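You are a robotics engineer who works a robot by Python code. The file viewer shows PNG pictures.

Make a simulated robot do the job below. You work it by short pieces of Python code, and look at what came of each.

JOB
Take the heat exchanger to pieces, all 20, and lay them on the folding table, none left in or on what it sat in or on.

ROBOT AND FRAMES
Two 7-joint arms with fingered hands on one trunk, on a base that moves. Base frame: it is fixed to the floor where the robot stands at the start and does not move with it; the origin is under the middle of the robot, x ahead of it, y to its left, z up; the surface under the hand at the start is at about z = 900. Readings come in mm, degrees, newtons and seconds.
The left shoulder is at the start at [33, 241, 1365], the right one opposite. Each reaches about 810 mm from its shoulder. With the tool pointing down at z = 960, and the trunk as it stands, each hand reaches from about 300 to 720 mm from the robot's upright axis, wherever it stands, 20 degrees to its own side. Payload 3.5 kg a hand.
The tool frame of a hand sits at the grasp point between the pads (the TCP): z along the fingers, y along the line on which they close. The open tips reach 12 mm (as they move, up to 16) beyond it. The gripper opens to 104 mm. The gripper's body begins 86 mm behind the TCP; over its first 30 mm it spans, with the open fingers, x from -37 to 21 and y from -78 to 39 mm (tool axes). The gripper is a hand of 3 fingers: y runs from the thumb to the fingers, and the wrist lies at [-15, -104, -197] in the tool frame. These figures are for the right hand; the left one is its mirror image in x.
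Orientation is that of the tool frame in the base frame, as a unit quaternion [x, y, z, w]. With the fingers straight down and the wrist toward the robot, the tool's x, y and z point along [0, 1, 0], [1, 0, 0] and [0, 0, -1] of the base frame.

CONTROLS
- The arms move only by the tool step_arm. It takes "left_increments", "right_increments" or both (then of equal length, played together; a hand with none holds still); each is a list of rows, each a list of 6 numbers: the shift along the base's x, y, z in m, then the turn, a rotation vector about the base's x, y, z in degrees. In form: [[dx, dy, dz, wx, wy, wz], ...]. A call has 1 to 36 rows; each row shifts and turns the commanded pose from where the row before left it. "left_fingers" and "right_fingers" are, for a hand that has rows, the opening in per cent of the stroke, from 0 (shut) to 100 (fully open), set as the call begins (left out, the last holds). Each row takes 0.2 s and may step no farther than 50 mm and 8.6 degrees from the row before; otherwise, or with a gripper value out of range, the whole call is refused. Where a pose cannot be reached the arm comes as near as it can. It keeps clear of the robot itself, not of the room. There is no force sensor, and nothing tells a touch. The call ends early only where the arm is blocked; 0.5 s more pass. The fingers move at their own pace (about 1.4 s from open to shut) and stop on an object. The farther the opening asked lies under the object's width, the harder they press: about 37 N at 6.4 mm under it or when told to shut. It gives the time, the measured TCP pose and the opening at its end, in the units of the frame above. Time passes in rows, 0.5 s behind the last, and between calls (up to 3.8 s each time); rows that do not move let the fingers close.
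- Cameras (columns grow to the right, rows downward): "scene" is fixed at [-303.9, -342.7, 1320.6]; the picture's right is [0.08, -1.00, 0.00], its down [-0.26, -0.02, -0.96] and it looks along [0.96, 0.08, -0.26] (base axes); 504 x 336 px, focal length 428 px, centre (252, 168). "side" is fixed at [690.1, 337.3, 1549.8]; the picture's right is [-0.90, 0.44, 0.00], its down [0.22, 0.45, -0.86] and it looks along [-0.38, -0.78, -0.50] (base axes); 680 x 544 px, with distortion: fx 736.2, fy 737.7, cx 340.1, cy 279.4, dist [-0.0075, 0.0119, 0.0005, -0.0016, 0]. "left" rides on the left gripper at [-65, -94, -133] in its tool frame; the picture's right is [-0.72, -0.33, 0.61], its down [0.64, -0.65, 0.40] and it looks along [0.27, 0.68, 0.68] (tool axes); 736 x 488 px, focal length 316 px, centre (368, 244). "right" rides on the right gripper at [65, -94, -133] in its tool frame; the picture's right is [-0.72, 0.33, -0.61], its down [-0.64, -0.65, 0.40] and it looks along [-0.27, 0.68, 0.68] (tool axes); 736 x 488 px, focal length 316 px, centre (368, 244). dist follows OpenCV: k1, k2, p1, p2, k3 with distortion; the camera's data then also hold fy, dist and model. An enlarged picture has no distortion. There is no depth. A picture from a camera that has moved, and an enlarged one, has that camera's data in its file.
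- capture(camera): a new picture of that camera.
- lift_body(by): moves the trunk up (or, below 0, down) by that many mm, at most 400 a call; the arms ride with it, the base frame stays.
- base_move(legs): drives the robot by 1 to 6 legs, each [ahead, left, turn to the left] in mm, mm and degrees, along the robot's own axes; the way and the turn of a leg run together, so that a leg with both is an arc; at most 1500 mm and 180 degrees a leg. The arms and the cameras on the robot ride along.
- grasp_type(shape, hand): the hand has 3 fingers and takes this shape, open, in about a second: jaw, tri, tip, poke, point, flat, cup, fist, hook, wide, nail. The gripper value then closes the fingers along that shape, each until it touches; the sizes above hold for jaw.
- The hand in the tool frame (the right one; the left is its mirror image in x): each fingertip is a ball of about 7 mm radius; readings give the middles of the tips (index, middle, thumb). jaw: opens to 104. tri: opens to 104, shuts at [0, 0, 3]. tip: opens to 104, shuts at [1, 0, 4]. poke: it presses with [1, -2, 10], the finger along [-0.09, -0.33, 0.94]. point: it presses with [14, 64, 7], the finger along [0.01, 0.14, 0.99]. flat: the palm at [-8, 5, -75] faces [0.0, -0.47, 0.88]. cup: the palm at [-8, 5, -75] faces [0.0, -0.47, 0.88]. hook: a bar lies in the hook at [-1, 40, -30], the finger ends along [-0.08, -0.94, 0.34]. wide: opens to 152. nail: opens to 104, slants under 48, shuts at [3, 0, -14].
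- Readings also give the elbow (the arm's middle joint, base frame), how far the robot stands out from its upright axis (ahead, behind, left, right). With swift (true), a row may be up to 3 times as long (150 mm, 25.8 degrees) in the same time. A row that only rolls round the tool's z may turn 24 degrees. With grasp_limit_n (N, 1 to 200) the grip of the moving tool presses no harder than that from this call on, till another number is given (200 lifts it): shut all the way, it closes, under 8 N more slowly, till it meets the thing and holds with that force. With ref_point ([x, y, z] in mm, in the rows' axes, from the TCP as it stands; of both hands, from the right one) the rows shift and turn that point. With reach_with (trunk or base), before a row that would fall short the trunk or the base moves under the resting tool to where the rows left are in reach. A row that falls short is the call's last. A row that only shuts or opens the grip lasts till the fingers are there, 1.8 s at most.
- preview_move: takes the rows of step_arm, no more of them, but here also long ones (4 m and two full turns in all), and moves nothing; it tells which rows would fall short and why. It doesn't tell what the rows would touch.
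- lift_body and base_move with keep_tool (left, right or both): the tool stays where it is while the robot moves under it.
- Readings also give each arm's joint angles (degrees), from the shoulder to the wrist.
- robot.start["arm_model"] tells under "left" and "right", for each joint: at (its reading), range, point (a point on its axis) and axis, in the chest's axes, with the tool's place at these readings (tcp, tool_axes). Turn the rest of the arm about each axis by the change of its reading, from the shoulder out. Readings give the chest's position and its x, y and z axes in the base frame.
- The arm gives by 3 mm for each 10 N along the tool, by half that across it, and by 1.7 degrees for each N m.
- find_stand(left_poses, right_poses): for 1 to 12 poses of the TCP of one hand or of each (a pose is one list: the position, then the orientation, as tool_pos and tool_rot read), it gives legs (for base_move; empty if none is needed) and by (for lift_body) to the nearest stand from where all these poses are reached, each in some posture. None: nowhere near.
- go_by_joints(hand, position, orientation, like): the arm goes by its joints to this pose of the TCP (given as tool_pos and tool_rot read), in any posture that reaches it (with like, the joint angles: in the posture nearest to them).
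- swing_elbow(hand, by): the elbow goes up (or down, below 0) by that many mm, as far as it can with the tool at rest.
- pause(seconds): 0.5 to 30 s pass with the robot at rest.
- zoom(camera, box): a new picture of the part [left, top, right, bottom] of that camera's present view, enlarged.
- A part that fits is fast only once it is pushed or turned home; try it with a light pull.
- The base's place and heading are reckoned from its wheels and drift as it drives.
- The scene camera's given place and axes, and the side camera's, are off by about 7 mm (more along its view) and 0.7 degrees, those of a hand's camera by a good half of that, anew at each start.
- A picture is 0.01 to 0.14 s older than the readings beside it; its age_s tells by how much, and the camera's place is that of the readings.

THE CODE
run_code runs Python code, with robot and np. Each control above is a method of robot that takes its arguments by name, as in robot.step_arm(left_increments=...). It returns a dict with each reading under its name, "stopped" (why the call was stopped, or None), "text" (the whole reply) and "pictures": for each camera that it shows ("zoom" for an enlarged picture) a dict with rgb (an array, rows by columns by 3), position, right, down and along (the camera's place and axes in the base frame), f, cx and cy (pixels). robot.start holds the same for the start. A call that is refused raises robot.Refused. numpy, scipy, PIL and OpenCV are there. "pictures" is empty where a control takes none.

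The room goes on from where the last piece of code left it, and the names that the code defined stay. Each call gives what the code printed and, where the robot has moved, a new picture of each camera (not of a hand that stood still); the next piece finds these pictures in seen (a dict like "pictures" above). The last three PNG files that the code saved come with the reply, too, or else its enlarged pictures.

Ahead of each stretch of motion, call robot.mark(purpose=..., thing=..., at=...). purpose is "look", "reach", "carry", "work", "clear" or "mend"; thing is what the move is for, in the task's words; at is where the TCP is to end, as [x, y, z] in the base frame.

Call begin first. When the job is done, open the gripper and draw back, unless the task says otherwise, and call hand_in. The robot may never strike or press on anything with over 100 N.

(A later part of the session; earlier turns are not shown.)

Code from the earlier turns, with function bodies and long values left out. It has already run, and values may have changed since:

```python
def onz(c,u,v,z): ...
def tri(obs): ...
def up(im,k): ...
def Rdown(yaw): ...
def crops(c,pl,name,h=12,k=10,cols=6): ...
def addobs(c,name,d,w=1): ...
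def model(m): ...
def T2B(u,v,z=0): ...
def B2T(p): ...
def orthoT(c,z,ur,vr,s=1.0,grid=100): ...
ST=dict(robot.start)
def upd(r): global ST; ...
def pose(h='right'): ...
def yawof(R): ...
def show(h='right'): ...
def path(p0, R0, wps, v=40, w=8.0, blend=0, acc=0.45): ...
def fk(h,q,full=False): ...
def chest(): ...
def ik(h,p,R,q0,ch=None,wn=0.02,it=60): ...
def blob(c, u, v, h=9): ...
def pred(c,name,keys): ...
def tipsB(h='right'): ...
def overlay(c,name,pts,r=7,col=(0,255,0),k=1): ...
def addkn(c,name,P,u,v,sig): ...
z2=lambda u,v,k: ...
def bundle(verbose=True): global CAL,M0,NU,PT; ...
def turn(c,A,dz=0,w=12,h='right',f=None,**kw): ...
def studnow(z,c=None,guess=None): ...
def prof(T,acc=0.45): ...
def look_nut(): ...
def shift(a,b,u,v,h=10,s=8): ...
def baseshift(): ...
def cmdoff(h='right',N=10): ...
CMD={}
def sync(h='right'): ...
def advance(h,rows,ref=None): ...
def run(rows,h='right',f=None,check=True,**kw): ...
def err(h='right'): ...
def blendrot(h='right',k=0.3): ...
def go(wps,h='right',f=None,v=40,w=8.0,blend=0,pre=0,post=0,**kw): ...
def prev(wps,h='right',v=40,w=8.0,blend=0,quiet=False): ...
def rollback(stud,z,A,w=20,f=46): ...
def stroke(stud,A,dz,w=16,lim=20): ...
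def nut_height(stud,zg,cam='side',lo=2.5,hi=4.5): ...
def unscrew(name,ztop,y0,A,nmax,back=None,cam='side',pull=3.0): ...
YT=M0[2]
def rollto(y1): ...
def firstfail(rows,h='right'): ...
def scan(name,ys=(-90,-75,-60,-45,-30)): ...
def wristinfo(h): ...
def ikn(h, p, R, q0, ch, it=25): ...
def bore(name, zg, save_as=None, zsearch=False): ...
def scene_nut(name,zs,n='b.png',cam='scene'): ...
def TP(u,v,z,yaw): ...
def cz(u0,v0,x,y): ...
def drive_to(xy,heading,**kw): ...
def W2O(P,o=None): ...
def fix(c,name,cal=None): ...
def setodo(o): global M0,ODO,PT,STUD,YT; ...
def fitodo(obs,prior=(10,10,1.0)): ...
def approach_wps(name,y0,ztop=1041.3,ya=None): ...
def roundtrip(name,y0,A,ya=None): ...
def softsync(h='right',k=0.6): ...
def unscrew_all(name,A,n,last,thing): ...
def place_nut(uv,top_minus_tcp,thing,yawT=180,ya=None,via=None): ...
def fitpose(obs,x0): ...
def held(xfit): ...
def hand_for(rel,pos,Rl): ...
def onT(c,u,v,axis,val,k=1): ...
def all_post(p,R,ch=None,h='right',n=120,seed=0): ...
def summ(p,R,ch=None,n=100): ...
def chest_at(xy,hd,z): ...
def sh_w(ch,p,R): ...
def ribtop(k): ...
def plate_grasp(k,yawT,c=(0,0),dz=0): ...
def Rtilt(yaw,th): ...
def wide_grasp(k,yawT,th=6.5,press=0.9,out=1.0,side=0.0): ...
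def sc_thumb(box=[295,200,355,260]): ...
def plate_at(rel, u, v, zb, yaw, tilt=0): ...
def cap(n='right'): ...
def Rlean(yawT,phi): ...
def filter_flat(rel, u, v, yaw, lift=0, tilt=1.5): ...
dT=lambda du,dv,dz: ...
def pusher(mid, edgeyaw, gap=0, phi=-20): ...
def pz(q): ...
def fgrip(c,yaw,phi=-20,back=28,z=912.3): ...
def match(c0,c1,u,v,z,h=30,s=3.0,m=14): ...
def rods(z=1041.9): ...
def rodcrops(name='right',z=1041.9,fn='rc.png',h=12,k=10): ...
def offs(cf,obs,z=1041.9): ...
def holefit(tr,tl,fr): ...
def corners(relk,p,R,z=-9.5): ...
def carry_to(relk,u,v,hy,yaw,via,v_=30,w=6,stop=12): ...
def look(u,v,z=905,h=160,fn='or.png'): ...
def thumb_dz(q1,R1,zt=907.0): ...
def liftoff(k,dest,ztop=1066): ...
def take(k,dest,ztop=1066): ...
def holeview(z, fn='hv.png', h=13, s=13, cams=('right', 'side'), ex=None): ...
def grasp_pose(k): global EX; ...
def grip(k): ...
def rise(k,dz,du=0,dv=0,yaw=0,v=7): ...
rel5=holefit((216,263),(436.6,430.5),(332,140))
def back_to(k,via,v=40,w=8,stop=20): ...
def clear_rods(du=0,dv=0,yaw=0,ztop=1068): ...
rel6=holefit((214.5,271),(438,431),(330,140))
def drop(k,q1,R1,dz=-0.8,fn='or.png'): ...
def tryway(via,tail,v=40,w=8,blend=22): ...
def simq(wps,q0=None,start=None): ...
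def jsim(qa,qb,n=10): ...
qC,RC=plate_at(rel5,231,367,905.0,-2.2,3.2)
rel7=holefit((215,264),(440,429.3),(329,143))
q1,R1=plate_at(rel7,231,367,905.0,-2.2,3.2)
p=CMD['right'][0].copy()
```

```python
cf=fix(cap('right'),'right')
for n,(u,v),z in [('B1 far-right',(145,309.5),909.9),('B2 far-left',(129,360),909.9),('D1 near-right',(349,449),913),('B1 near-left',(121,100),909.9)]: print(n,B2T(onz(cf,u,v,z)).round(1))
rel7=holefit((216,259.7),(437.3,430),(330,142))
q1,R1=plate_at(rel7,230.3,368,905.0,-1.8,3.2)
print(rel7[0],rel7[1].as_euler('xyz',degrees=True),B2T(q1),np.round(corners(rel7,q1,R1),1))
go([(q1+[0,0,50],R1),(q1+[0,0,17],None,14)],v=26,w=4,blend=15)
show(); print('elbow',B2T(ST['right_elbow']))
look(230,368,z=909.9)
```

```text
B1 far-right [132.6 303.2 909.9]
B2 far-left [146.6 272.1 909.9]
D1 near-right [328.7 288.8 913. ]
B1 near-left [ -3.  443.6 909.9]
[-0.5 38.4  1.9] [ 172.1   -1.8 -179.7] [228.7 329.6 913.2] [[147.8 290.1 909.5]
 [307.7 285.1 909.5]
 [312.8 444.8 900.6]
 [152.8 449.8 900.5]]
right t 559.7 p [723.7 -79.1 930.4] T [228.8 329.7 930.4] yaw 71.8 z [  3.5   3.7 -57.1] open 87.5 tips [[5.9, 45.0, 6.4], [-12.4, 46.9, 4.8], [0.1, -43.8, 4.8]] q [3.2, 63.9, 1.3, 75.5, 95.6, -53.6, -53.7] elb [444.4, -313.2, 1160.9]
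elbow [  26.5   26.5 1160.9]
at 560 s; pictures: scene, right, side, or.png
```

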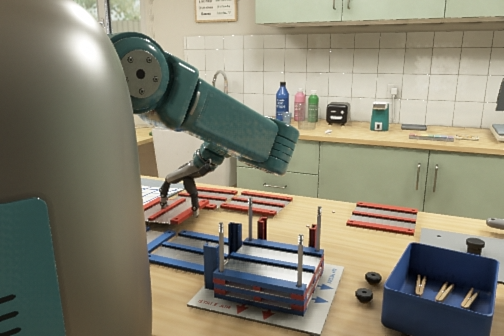

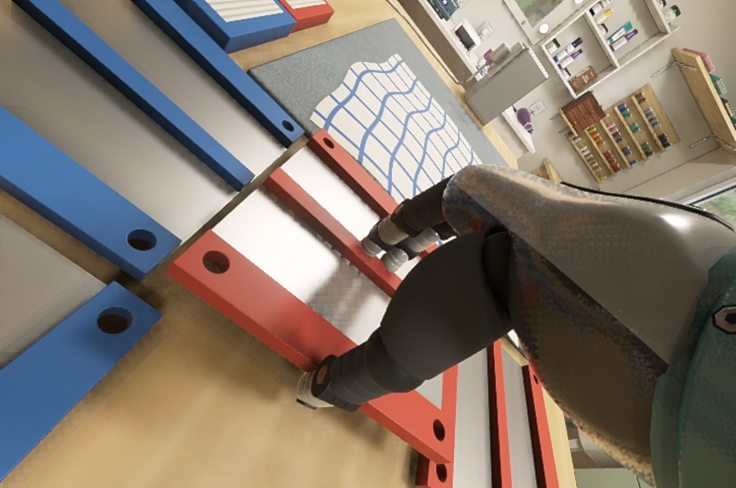

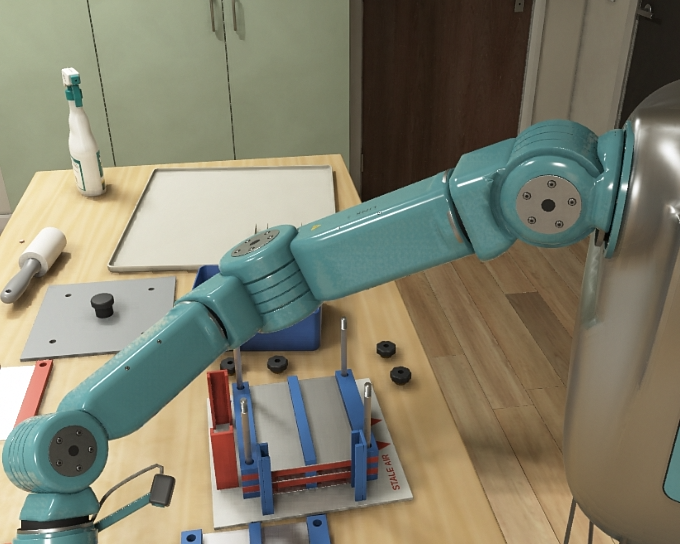

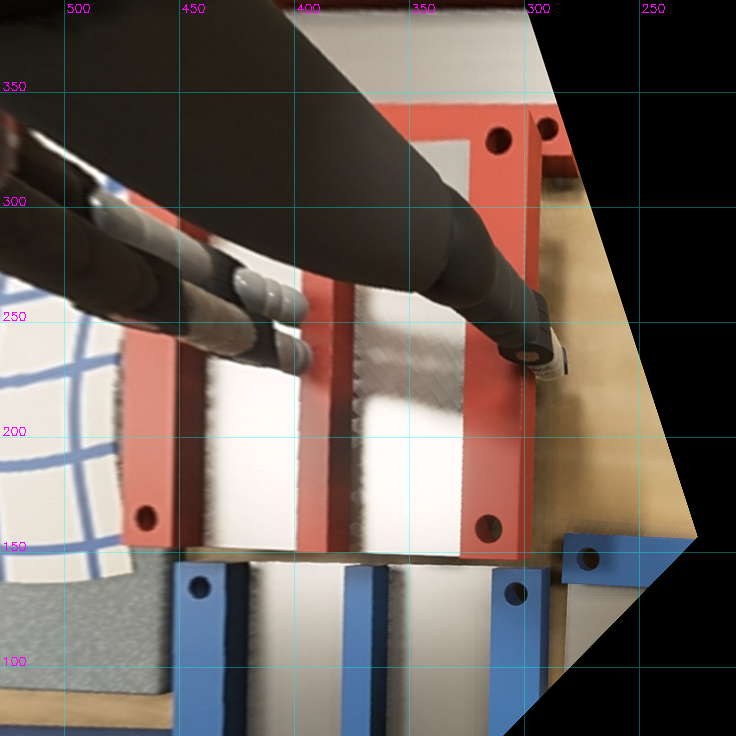

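```python
q1=q1+dT(1.6,0,0); dz_=thumb_dz(q1,R1,907.4); print(dz_)
drop(7,q1,R1,dz=dz_)
print('elbow',B2T(ST['right_elbow']),ST['right_joint angles'])
EX180=np.array([0.3,6.4])
q,R=grasp_pose(8); hov=q.copy(); hov[2]=1068
via=[(T2B(150,190,1075),Rtilt(YT+130,-6.5))]
print(simq(via+[(hov,R),(q,None)])[::2].round(0))
```

```text
2.5775223372586424
right t 560.8 p [724.6 -80.  915.1] T [229.9 329.1 915.1] yaw 71.8 z [  3.5   3.7 -57.1] open 87.5 tips [[5.9, 45.0, 6.4], [-12.4, 46.9, 4.8], [0.1, -43.8, 4.8]] q [4.9, 62.1, 0.0, 73.0, 95.2, -53.5, -56.0] elb [441.4, -310.7, 1148.8]
elbow [  31.1   18.4 1175.7] [1.6, 67.1, 4.2, 78.6, 96.5, -55.4, -50.3]
[[   0.   67.    6.   78.   98.  -58.  -53.    0.   30.   17. 1177.  227.  324.  966.]
 [  -9.   69.   16.   80.  104.  -64.  -61.    0.   26.    0. 1187.  213.  299.  986.]
 [ -15.   68.   27.   82.  107.  -73.  -67.    0.   20.  -12. 1190.  198.  273. 1007.]
 [ -20.   67.   36.   83.  108.  -83.  -73.    0.   15.  -21. 1191.  183.  247. 1029.]
 [ -24.   67.   43.   83.  111.  -92.  -78.    0.   11.  -29. 1195.  168.  221. 1050.]
 [ -29.   67.   50.   84.  113. -100.  -82.    0.    8.  -37. 1201.  153.  195. 1069.]
 [ -35.   66.   57.   86.  115. -106.  -88.    0.    0.  -49. 1206.  136.  167. 1074.]
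 [ -42.   65.   62.   88.  116. -111.  -95.    0.   -9.  -62. 1210.  118.  138. 1073.]
 [ -50.   63.   67.   90.  117. -115. -103.    0.  -20.  -76. 1216.  101.  109. 1072.]
 [ -60.   62.   72.   93.  118. -115. -111.    8.  -33.  -92. 1232.   84.   81. 1071.]
 [ -66.   59.   76.   96.  118. -115. -120.   29.  -46. -104. 1241.   66.   52. 1070.]
 [ -66.   56.   78.  100.  115. -115. -127.   65.  -60. -113. 1237.   49.   23. 1069.]
 [ -66.   53.   76.  102.  111. -115. -134.   71.  -71. -119. 1232.   38.    6. 1052.]
 [ -66.   53.   68.  100.  106. -115. -138.   31.  -73. -119. 1227.   38.    5. 1014.]
 [ -63.   53.   59.   97.  101. -115. -141.    1.  -74. -116. 1215.   38.    5.  975.]
 [ -60.   52.   54.   95.   98. -113. -143.    0.  -73. -111. 1203.   38.    5.  949.]]
at 563 s; pictures: scene, right, side, or.png
```

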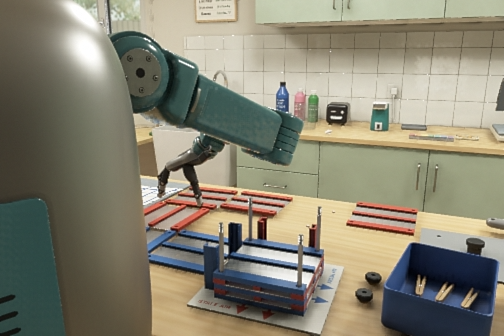

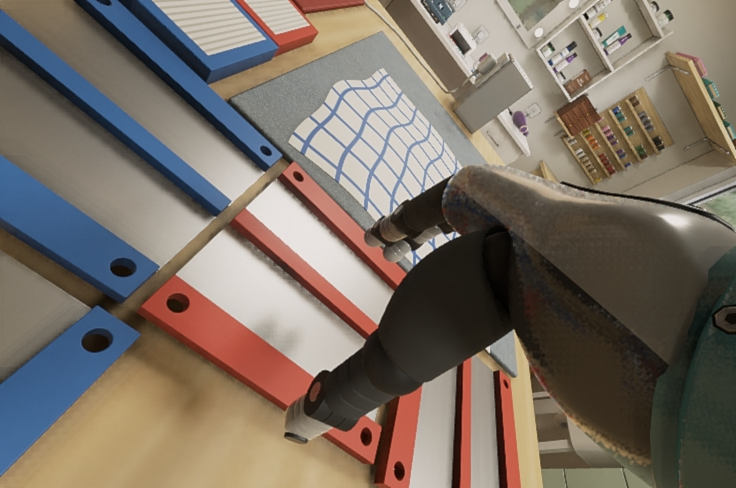

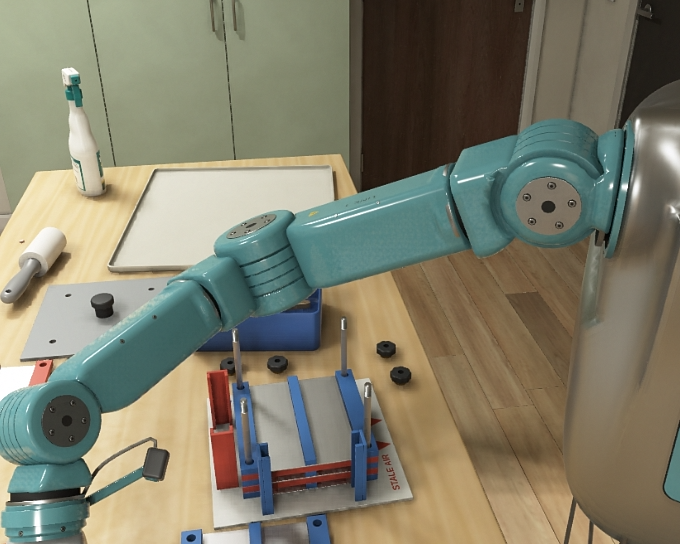

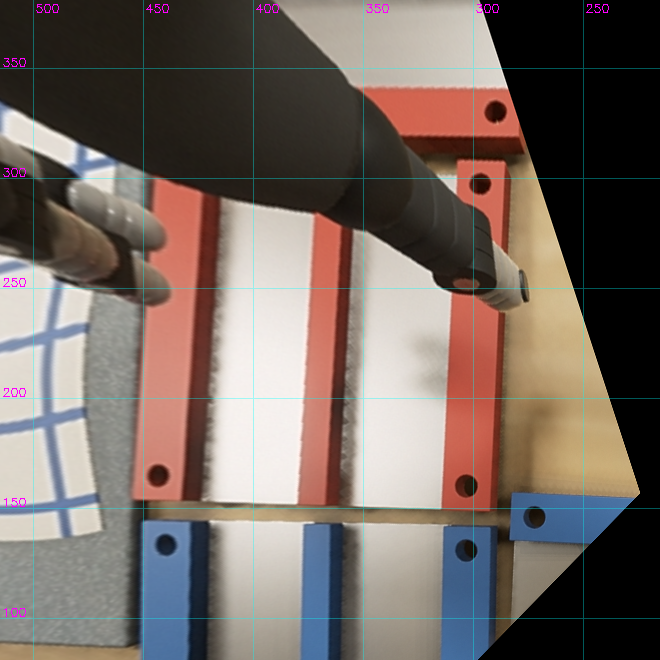

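```python
def swing_sim(q0,ztar):
    p,Rr=CMD['right']; qj=np.array(q0,float); c,C=chest()
    for i in range(400):
        P,A,pts,axs=fk('right',qj,True); el=C@pts[3]+c
        if el[2]>=ztar: break
        J=np.vstack([np.cross(axs,P-pts).T,200*axs.T]); n=np.linalg.svd(J)[2][-1]
        e2=C@fk('right',qj+n*0.5,True)[2][3]+c
        if e2[2]<el[2]: n=-n
        qj=qj+n*1.0
        if i%5==0: qj=ikn('right',p,Rr,qj,chest(),it=3)[0]
    return qj,B2T(el)
for zt in (1250,1270,1290):
    qs,el=swing_sim(ST['right_joint angles'],zt); print(qs.round(0),el.round(0))
    print(simq(via+[(hov,R),(q,None)],q0=qs)[::4].round(0))
```

```text
[ 23.  83. -39.  78. 125. -39. -60.] [  54.   22. 1250.]
[[  21.   85.  -38.   78.  128.  -40.  -63.    0.   53.   19. 1256.  227.  324.  966.]
 [  21.   97.  -46.   82.  151.  -50.  -89.    0.   46.   -1. 1315.  198.  273. 1007.]
 [  42.  103.  -63.   83.  151.  -67.  -99.    0.   28.  -26. 1335.  168.  221. 1050.]
 [  58.  108.  -74.   86.  146.  -83. -108.    0.   10.  -52. 1337.  136.  167. 1074.]
 [  67.  113.  -83.   90.  139.  -93. -120.    0.  -10.  -75. 1336.  101.  109. 1072.]
 [  69.  119.  -87.   96.  132. -100. -134.    0.  -35.  -95. 1345.   66.   52. 1070.]
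 [  66.  123.  -91.  102.  125.  -99. -147.    0.  -53. -106. 1358.   38.    6. 1052.]
 [  70.  116. -106.   97.  122.  -89. -151.    0.  -27.  -92. 1330.   38.    5.  975.]]
[ 69.  86. -91.  78. 135. -35. -66.] [  59.   29. 1270.]
[[  68.   87.  -90.   78.  136.  -37.  -68.    0.   57.   24. 1272.  227.  324.  966.]
 [  69.   95.  -87.   82.  141.  -53.  -82.    0.   41.  -11. 1293.  198.  273. 1007.]
 [  76.  101.  -88.   83.  140.  -71.  -92.    0.   24.  -38. 1303.  168.  221. 1050.]
 [  82.  107.  -89.   86.  137.  -87. -102.    0.    7.  -60. 1305.  136.  167. 1074.]
 [  83.  112.  -91.   90.  134.  -97. -115.    0.  -14.  -82. 1309.  101.  109. 1072.]
 [  77.  119.  -90.   96.  129. -103. -131.    0.  -38. -101. 1327.   66.   52. 1070.]
 [  69.  123.  -92.  102.  124. -101. -146.    0.  -55. -109. 1351.   38.    6. 1052.]
 [  71.  116. -106.   97.  122.  -89. -151.    0.  -29.  -94. 1327.   38.    5.  975.]]
[ 115.   83. -144.   78.  148.  -31.  -73.] [  63.   40. 1290.]
[[ 105.   86. -131.   78.  142.  -35.  -71.    0.   60.   29. 1283.  227.  324.  966.]
 [  96.   95. -111.   82.  137.  -55.  -80.    0.   39.  -14. 1282.  198.  273. 1007.]
 [  97.  102. -104.   83.  134.  -75.  -89.    0.   22.  -42. 1284.  168.  221. 1050.]
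 [  98.  107.  -99.   85.  132.  -91.  -99.    0.    5.  -63. 1284.  136.  167. 1074.]
 [  93.  112.  -97.   90.  130. -101. -112.    0.  -16.  -85. 1290.  101.  109. 1072.]
 [  82.  119.  -92.   96.  128. -105. -129.    0.  -40. -104. 1316.   66.   52. 1070.]
 [  71.  123.  -93.  102.  123. -102. -146.    0.  -56. -111. 1347.   38.    6. 1052.]
 [  72.  116. -107.   97.  121.  -90. -151.    0.  -30.  -95. 1326.   38.    5.  975.]]
at 563 s; pictures: none, as the robot has not moved
```

```python
robot.mark(purpose='reach',thing='plate 8',at=[float(x) for x in q])
r=upd(robot.swing_elbow(hand='right',by=90)); softsync(); show(); print('elbow',B2T(ST['right_elbow']))
sim=simq(via+[(hov,R),(q,None)]); print(sim[::4].round(0))
if sim[:,7].max()<2 and sim[:,10].min()>1230:
    back_to(8,via); print('elbow',B2T(ST['right_elbow']))
    holeview(ribtop(8))
```

```text
right t 565.3 p [724.5 -78.8 962.1] T [229.5 330.2 962.1] yaw 71.8 z [  3.5   3.8 -57.1] open 96.8 tips [[5.6, 54.9, 4.5], [-11.6, 56.3, 3.9], [0.2, -58.5, 1.3]] q [44.8, 85.1, -65.1, 78.1, 130.4, -35.5, -62.7] elb [472.7, -323.8, 1263.2]
elbow [  56.7   24.3 1263.2]
[[  44.   86.  -64.   78.  133.  -38.  -66.    0.   55.   22. 1267.  226.  324.  966.]
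 [  44.   95.  -65.   81.  145.  -51.  -85.    0.   43.   -6. 1303.  197.  273. 1007.]
 [  55.  102.  -72.   83.  146.  -69.  -96.    0.   27.  -32. 1323.  168.  221. 1050.]
 [  66.  107.  -79.   85.  143.  -84. -106.    0.    9.  -55. 1328.  136.  167. 1074.]
 [  72.  112.  -86.   90.  137.  -94. -119.    0.  -11.  -77. 1329.  101.  109. 1072.]
 [  71.  118.  -88.   96.  131. -101. -133.    0.  -36.  -97. 1341.   66.   52. 1070.]
 [  67.  123.  -92.  102.  125. -100. -147.    0.  -53. -107. 1357.   38.    6. 1052.]
 [  70.  116. -106.   97.  122.  -88. -151.    0.  -27.  -92. 1330.   38.    5.  975.]]
right t 569.0 p [ 449.8 -337.4  968.9] T [ 38.5   4.8 968.9] yaw 163.3 z [ -6.4   2.1 -56.9] open 96.8 tips [[5.6, 54.9, 4.5], [-11.6, 56.3, 3.9], [0.2, -58.5, 1.3]] q [53.7, 113.4, -99.2, 96.2, 129.2, -81.7, -156.3] elb [380.6, -395.9, 1350.8]
cmd [ 37.9   5.4 969.2]
elbow [ -11.4  -70.8 1350.8]
at 569 s; pictures: scene, right, side, hv.png
```

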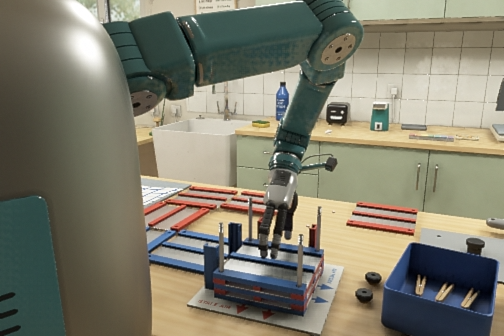

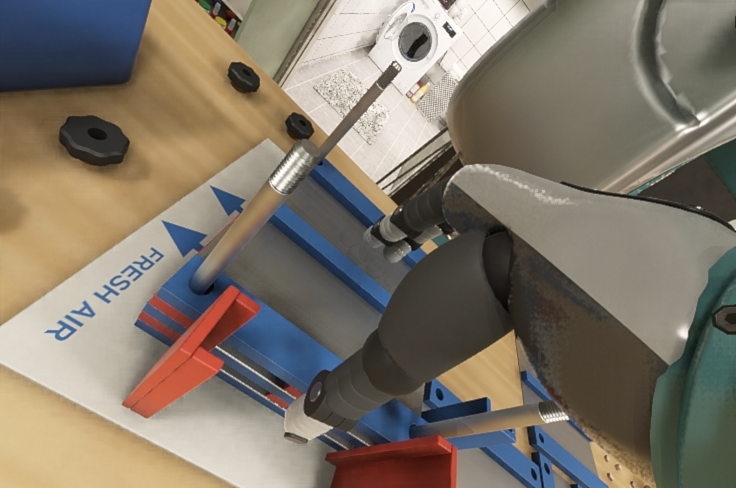

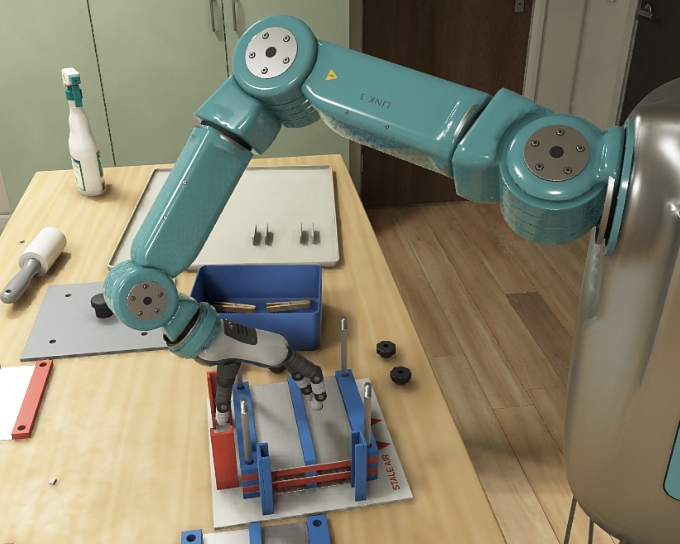

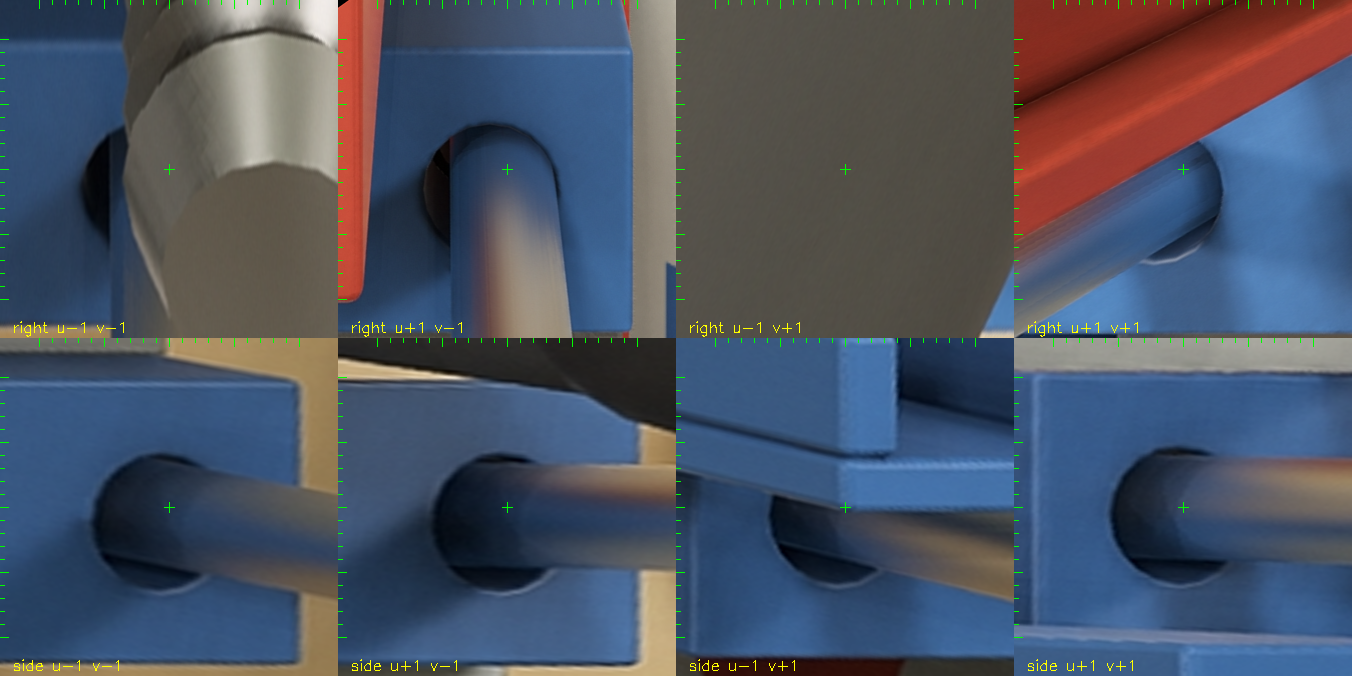

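```python
grip(8)
q1,R1=plate_at(rel6,243,190,905.0,-2,3.2)
robot.mark(purpose='carry',thing='plate 8',at=[float(v) for v in q1])
rise(8,14,dv=-0.6,v=5)
```

```text
right t 571.5 p [ 449.7 -337.   950.9] T [ 38.3   5.2 950.9] yaw 163.5 z [ -6.4   2.1 -56.9] open 85.7 tips [[5.3, 47.9, 5.1], [-11.9, 47.6, 2.7], [-0.1, -46.3, 4.3]] q [53.7, 110.7, -102.0, 94.2, 129.6, -79.0, -157.6] elb [390.1, -392.2, 1340.1]
[array([ -9.9,   0. , 951.4]), array([ -9.2,  17.2, 953.8]), array([ 83.8,   5.1, 941.2])] bottom 942.8000000000001 cmd [ 37.9   5.4 949.2]
right t 573.0 p [ 448.8 -337.9  963.2] T [ 37.7   4.  963.2] yaw 163.5 z [ -6.3   1.9 -56.9] open 84.3 tips [[5.3, 47.9, 5.1], [-11.9, 47.6, 2.7], [-0.1, -46.3, 4.3]] q [53.6, 112.7, -100.1, 95.7, 129.3, -80.7, -156.8] elb [383.8, -395.9, 1350.0]
cmd [ 37.9   4.8 963.2]
at 573 s; pictures: scene, right, side, hv.png
```

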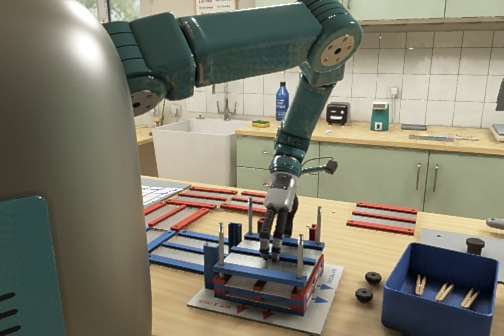

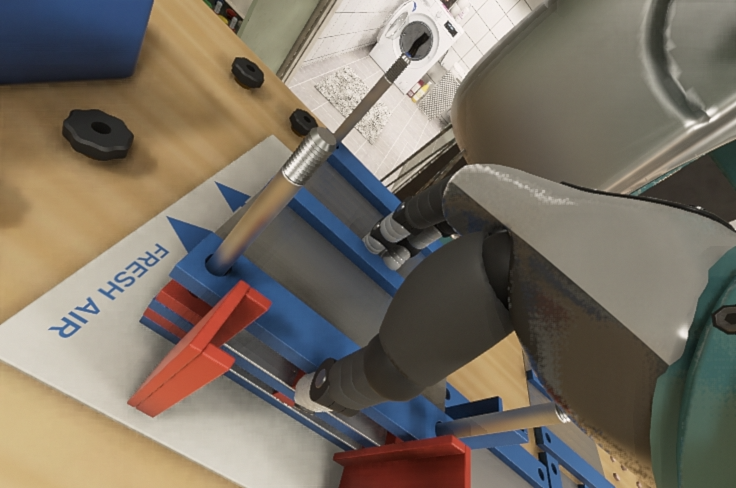

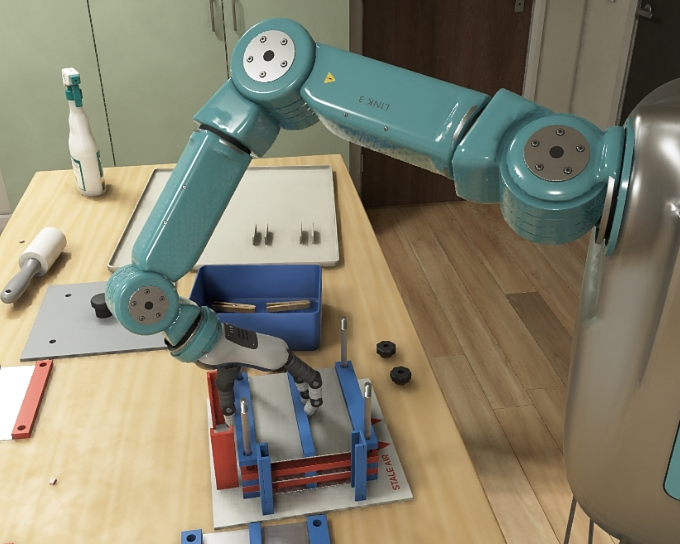

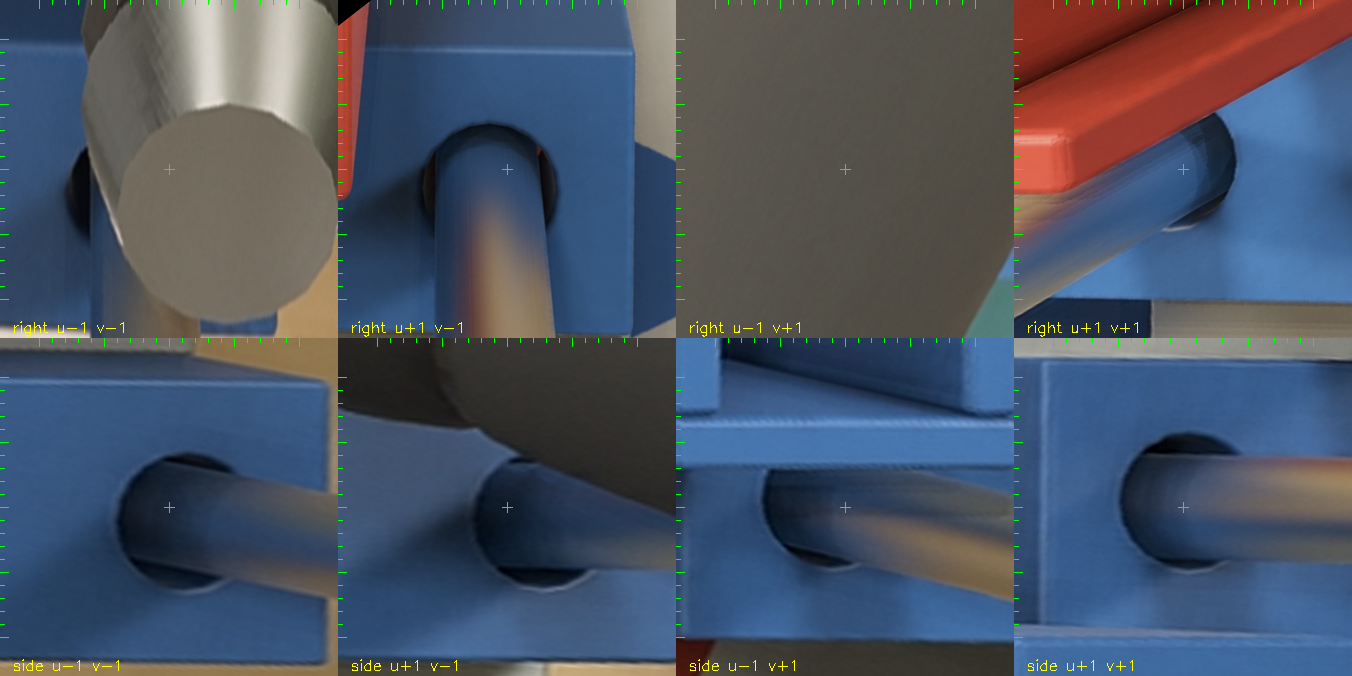

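```python
rise(8,52,du=-0.1,dv=-0.3,yaw=0.27,v=8)
```

```text
right t 575.1 p [ 448.7 -338.1 1015.6] T [  37.7    3.8 1015.6] yaw 163.8 z [ -6.2   1.9 -56.9] open 84.2 tips [[5.3, 47.9, 5.1], [-10.6, 49.1, 3.5], [0.0, -46.7, 3.3]] q [53.3, 119.4, -92.5, 100.1, 129.1, -87.8, -154.0] elb [357.7, -403.8, 1374.4]
cmd [  37.8    4.7 1015.2]
at 575 s; pictures: scene, right, side, hv.png
```

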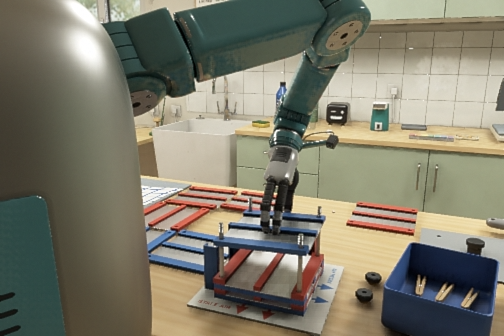

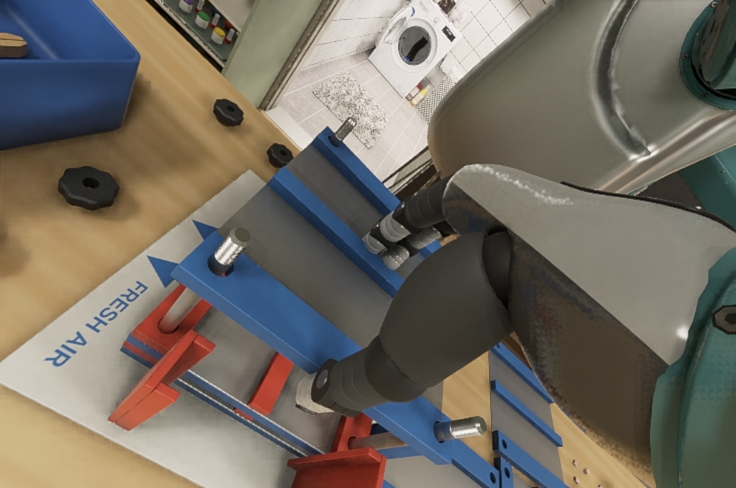

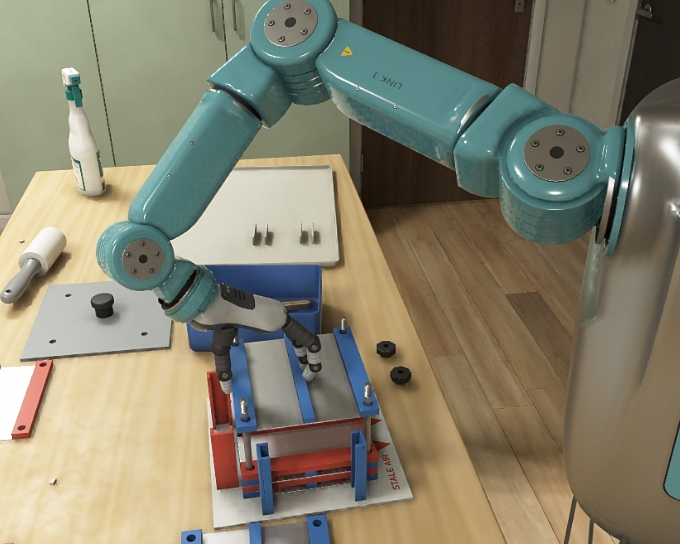

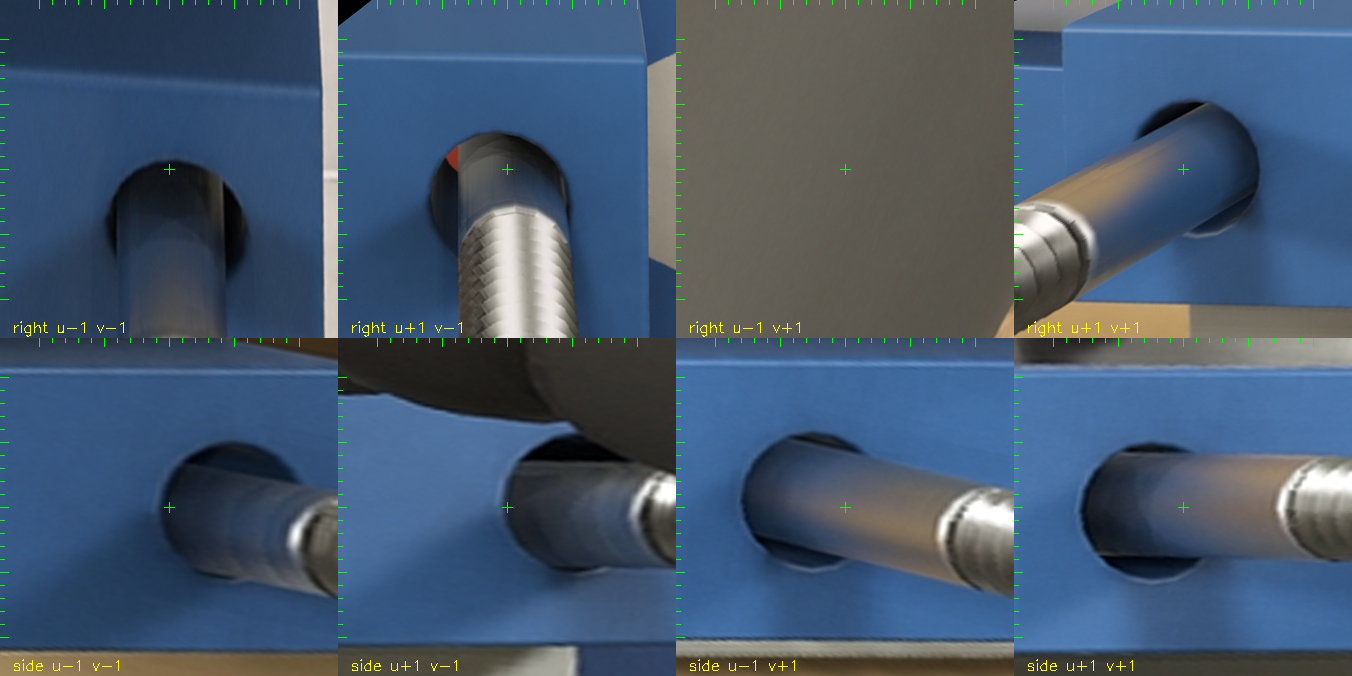

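```python
clear_rods(du=-0.2,dv=-0.25,yaw=-0.45)
print('elbow',B2T(ST['right_elbow']))
```

```text
right t 577.2 p [ 449.  -339.2 1069.2] T [  38.3    2.8 1069.2] yaw 163.6 z [ -6.1   2.2 -56.9] open 84.3 tips [[5.3, 47.9, 5.1], [-10.6, 49.1, 3.5], [0.0, -45.8, 2.5]] q [53.2, 125.2, -85.2, 102.6, 131.1, -95.2, -152.2] elb [338.1, -402.0, 1395.3]
elbow [ -50.5  -88.6 1395.3]
at 577 s; pictures: scene, right, side
```

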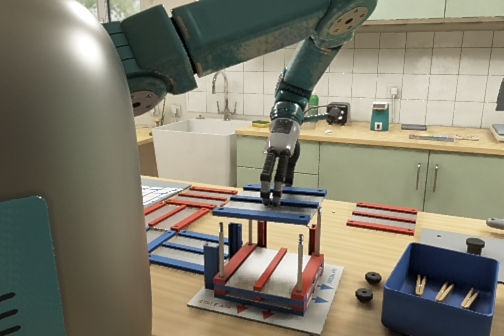

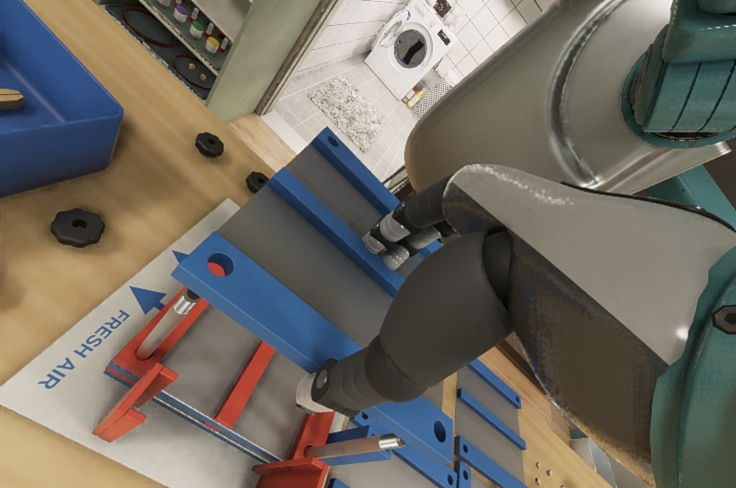

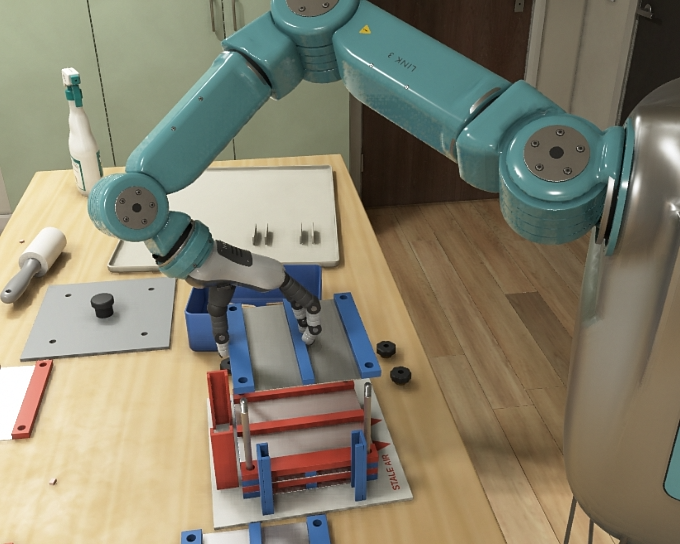

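```python
rel8=holefit((220,265),(440,431),(333,141))
print(rel8[0],rel8[1].as_euler('xyz',degrees=True))
def RY(y): return Rtilt(YT+y,-6.5)
qC2,RC2=plate_at(rel8,242.6,192,905.0,-2.5,3.2); qD3,RD3=plate_at(rel8,414,9,905.0,-92.5,3.2); qC3,RC3=plate_at(rel8,212,16,905.0,-1.5,3.2); qC4,RC4=plate_at(rel8,249,-156,905.0,-92.7,3.2)
def gp(k):
    q,R=grasp_pose(k); h=q.copy(); h[2]=1068; return q,R,h
q9,R9,h9=gp(9); q10,R10,h10=gp(10); q11,R11,h11=gp(11); q12,R12,h12=gp(12); gp(8)
def chain(legs):
    qj=ST['right_joint angles']; st=CMD['right']
    for name,w in legs:
        s_=simq(w,qj,st); qj=s_[-1,:7]
        Rr=st[1]
        for x in w:
            if x[1] is not None: Rr=x[1]
        st=(np.array(w[-1][0]),Rr)
        print(name,'end',s_[-1,:7].round(0),'err',s_[:,7].max().round(1),'min elbow',s_[:,10].min().round(0),'q5 max',abs(s_[:,4]).max().round(0),'q2 max',s_[:,1].max().round(0))
up48=np.array([0,0,48])
print('A'); chain([('8>C2',[(T2B(170,100,1074),RY(130)),(qC2+up48,RC2),(qC2,None)]),('>9',[(qC2+up48,None),(T2B(130,60,1076),None),(h9,R9),(q9,None),(h9,None)]),('9>D3',[(T2B(205,-10,1068),RY(35)),(qD3+up48,RD3),(qD3,None)]),('>10',[(qD3+up48,None),(T2B(275,10,1055),RY(55)),(T2B(130,10,1080),RY(140)),(h10,R10),(q10,None),(h10,None)]),('10>C3',[(T2B(190,0,1072),RY(110)),(qC3+up48,RC3),(qC3,None)]),('>11',[(qC3+[0,0,130],None),(T2B(130,-25,1078),None),(h11,R11),(q11,None),(h11,None)])])
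print('B'); chain([('8>D3',[(T2B(150,10,1074),RY(130)),(T2B(280,10,1050),RY(50)),(qD3+up48,RD3),(qD3,None)]),('>9',[(qD3+up48,None),(T2B(205,-10,1072),RY(45)),(h9,R9),(q9,None),(h9,None)]),('9>C2',[(T2B(150,80,1074),None),(qC2+up48,RC2),(qC2,None)]),('>10',[(qC2+up48,None),(T2B(150,90,1078),RY(130)),(h10,R10),(q10,None),(h10,None)]),('10>C3',[(T2B(190,0,1072),RY(110)),(qC3+up48,RC3),(qC3,None)]),('>11',[(qC3+[0,0,130],None),(T2B(130,-25,1078),None),(h11,R11),(q11,None),(h11,None)])])
```

```text
[-3.9 38.6  3.2] [173.1  -2.  179.7]
A
8>C2 end [ 115.  102. -145.   69.  150.  -45.  -95.] err 0.0 min elbow 1255.0 q5 max 150.0 q2 max 124.0
>9 end [  62.  147. -111.  111.  162.  -61. -119.] err 84.6 min elbow 1256.0 q5 max 162.0 q2 max 147.0
9>D3 end [-53. 104. -25.  59. 127.   2.  36.] err 53.8 min elbow 1305.0 q5 max 163.0 q2 max 147.0
>10 end [  68.  124.  -90.  103.  125. -102. -146.] err 0.0 min elbow 1243.0 q5 max 130.0 q2 max 124.0
10>C3 end [ 133.  125. -126.   51.  116.  -79. -103.] err 0.0 min elbow 1185.0 q5 max 139.0 q2 max 125.0
>11 end [  62.  147. -111.  111.  162.  -61. -119.] err 99.2 min elbow 1185.0 q5 max 162.0 q2 max 147.0
B
8>D3 end [  72.   93. -120.   59.   72.  -15.   62.] err 0.0 min elbow 1240.0 q5 max 139.0 q2 max 126.0
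>9 end [  62.  147. -111.  111.  162.  -61. -119.] err 80.9 min elbow 1275.0 q5 max 162.0 q2 max 147.0
9>C2 end [ 126.  106. -147.   69.  139.  -48.  -89.] err 50.0 min elbow 1237.0 q5 max 162.0 q2 max 147.0
>10 end [  68.  124.  -90.  103.  125. -102. -146.] err 0.0 min elbow 1237.0 q5 max 136.0 q2 max 124.0
10>C3 end [ 133.  125. -126.   51.  116.  -79. -103.] err 0.0 min elbow 1185.0 q5 max 139.0 q2 max 125.0
>11 end [  62.  147. -111.  111.  162.  -61. -119.] err 99.2 min elbow 1185.0 q5 max 162.0 q2 max 147.0
at 577 s; pictures: none, as the robot has not moved
```

```python
leg1=('8>D3',[(T2B(150,10,1074),RY(130)),(T2B(280,10,1050),RY(50)),(qD3+up48,RD3),(qD3,None)])
for vv in [[(T2B(230,20,1060),RY(0)),(T2B(110,0,1078),RY(40))],[(T2B(205,60,1072),RY(20))],[(T2B(205,20,1072),RY(10))],[(T2B(205,-10,1072),RY(0))],[(T2B(205,75,1072),RY(35))]]:
    print([(B2T(w[0]).round(0),round(yawof(w[1])-YT)) for w in vv])
    chain([leg1,('>9',[(qD3+up48,None)]+vv+[(h9,R9),(q9,None),(h9,None)]),('9>C2',[(T2B(150,80,1074),None),(qC2+up48,RC2),(qC2,None)]),('>10',[(qC2+up48,None),(T2B(150,90,1078),RY(130)),(h10,R10),(q10,None),(h10,None)]),('10>C3',[(T2B(190,0,1072),RY(110)),(qC3+up48,RC3),(qC3,None)]),('>11',[(qC3+[0,0,130],None),(T2B(130,-25,1078),None),(h11,R11),(q11,None),(h11,None)])])
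```

```text
[(array([ 230.,   20., 1060.]), 0), (array([ 110.,   -0., 1078.]), 40)]
8>D3 end [  72.   93. -120.   59.   72.  -15.   62.] err 0.0 min elbow 1240.0 q5 max 139.0 q2 max 126.0
>9 end [  -6.  129. -115.  110.   50.   80.   -2.] err 14.3 min elbow 1283.0 q5 max 72.0 q2 max 147.0
9>C2 end [-31. 102. -36.  69.  31.  45.  50.] err 0.0 min elbow 1318.0 q5 max 54.0 q2 max 133.0
>10 end [  4. 131. -73. 103. -23.  76.   2.] err 0.0 min elbow 1327.0 q5 max 38.0 q2 max 131.0
10>C3 end [  13.   94. -104.   51.   43.   72.   36.] err 0.0 min elbow 1288.0 q5 max 43.0 q2 max 131.0
>11 end [  -9.  128. -114.  110.   52.   83.   -4.] err 0.0 min elbow 1297.0 q5 max 58.0 q2 max 134.0
[(array([ 205.,   60., 1072.]), 20)]
8>D3 end [  72.   93. -120.   59.   72.  -15.   62.] err 0.0 min elbow 1240.0 q5 max 139.0 q2 max 126.0
>9 end [  -6.  129. -115.  110.   50.   80.   -2.] err 0.0 min elbow 1283.0 q5 max 72.0 q2 max 143.0
9>C2 end [-31. 102. -36.  69.  31.  45.  50.] err 0.0 min elbow 1318.0 q5 max 54.0 q2 max 133.0
>10 end [  4. 131. -73. 103. -23.  76.   2.] err 0.0 min elbow 1327.0 q5 max 38.0 q2 max 131.0
10>C3 end [  13.   94. -104.   51.   43.   72.   36.] err 0.0 min elbow 1288.0 q5 max 43.0 q2 max 131.0
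>11 end [  -9.  128. -114.  110.   52.   83.   -4.] err 0.0 min elbow 1297.0 q5 max 58.0 q2 max 134.0
[(array([ 205.,   20., 1072.]), 10)]
8>D3 end [  72.   93. -120.   59.   72.  -15.   62.] err 0.0 min elbow 1240.0 q5 max 139.0 q2 max 126.0
>9 end [  -5.  129. -115.  110.   50.   80.   -2.] err 0.0 min elbow 1283.0 q5 max 72.0 q2 max 145.0
9>C2 end [-31. 102. -36.  69.  31.  45.  50.] err 0.0 min elbow 1318.0 q5 max 54.0 q2 max 133.0
>10 end [  4. 131. -73. 103. -23.  76.   2.] err 0.0 min elbow 1327.0 q5 max 38.0 q2 max 131.0
10>C3 end [  13.   94. -104.   51.   43.   72.   36.] err 0.0 min elbow 1288.0 q5 max 43.0 q2 max 131.0
>11 end [  -9.  128. -114.  110.   52.   83.   -4.] err 0.0 min elbow 1297.0 q5 max 58.0 q2 max 134.0
[(array([ 205.,  -10., 1072.]), 0)]
8>D3 end [  72.   93. -120.   59.   72.  -15.   62.] err 0.0 min elbow 1240.0 q5 max 139.0 q2 max 126.0
>9 end [  -5.  129. -115.  110.   50.   80.   -2.] err 7.5 min elbow 1283.0 q5 max 72.0 q2 max 147.0
9>C2 end [-31. 102. -36.  69.  31.  45.  50.] err 0.0 min elbow 1318.0 q5 max 54.0 q2 max 133.0
>10 end [  4. 131. -73. 103. -23.  76.   2.] err 0.0 min elbow 1327.0 q5 max 38.0 q2 max 131.0
10>C3 end [  13.   94. -104.   51.   43.   72.   36.] err 0.0 min elbow 1288.0 q5 max 43.0 q2 max 131.0
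>11 end [  -9.  128. -114.  110.   52.   83.   -4.] err 0.0 min elbow 1297.0 q5 max 58.0 q2 max 134.0
[(array([ 205.,   75., 1072.]), 35)]
8>D3 end [  72.   93. -120.   59.   72.  -15.   62.] err 0.0 min elbow 1240.0 q5 max 139.0 q2 max 126.0
>9 end [  62.  147. -111.  111.  162.  -61. -119.] err 72.9 min elbow 1283.0 q5 max 162.0 q2 max 147.0
9>C2 end [ 126.  106. -147.   69.  139.  -48.  -89.] err 50.0 min elbow 1237.0 q5 max 162.0 q2 max 147.0
>10 end [  68.  124.  -90.  103.  125. -102. -146.] err 0.0 min elbow 1237.0 q5 max 136.0 q2 max 124.0
10>C3 end [ 133.  125. -126.   51.  116.  -79. -103.] err 0.0 min elbow 1185.0 q5 max 139.0 q2 max 125.0
>11 end [  62.  147. -111.  111.  162.  -61. -119.] err 99.2 min elbow 1185.0 q5 max 162.0 q2 max 147.0
at 577 s; pictures: none, as the robot has not moved
```

```python
q1,R1=plate_at(rel8,420,9,905.0,-92.6,3.2)
robot.mark(purpose='carry',thing='plate 8',at=[float(v) for v in q1])
p=CMD['right'][0].copy()
wps=[(p+dT(22,2,6),[0,0,-8],14),(T2B(190,10,1074),RY(110)),(T2B(305,10,1040),RY(40)),(q1+[0,0,48],R1),(q1+[0,0,15],None,14)]
print(prev(wps,v=30,w=6.8,blend=22))
go(wps,v=30,w=6.8,blend=22); show(); print('elbow',B2T(ST['right_elbow']))
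look(420,9,z=909.9)
```

```text
32 every row is in reach
True
right t 584.3 p [ 781.7 -424.2  930.1] T [381.4  14.8 930.1] yaw -19.6 z [  2.7  -3.  -57.2] open 84.4 tips [[5.3, 47.9, 5.1], [-10.6, 49.1, 3.5], [1.1, -46.2, 3.5]] q [-40.6, 103.6, -33.3, 59.8, 127.2, -0.9, 33.2] elb [481.5, -310.8, 1312.2]
elbow [  61.5   39.2 1312.2]
at 584 s; pictures: scene, right, side, or.png
```

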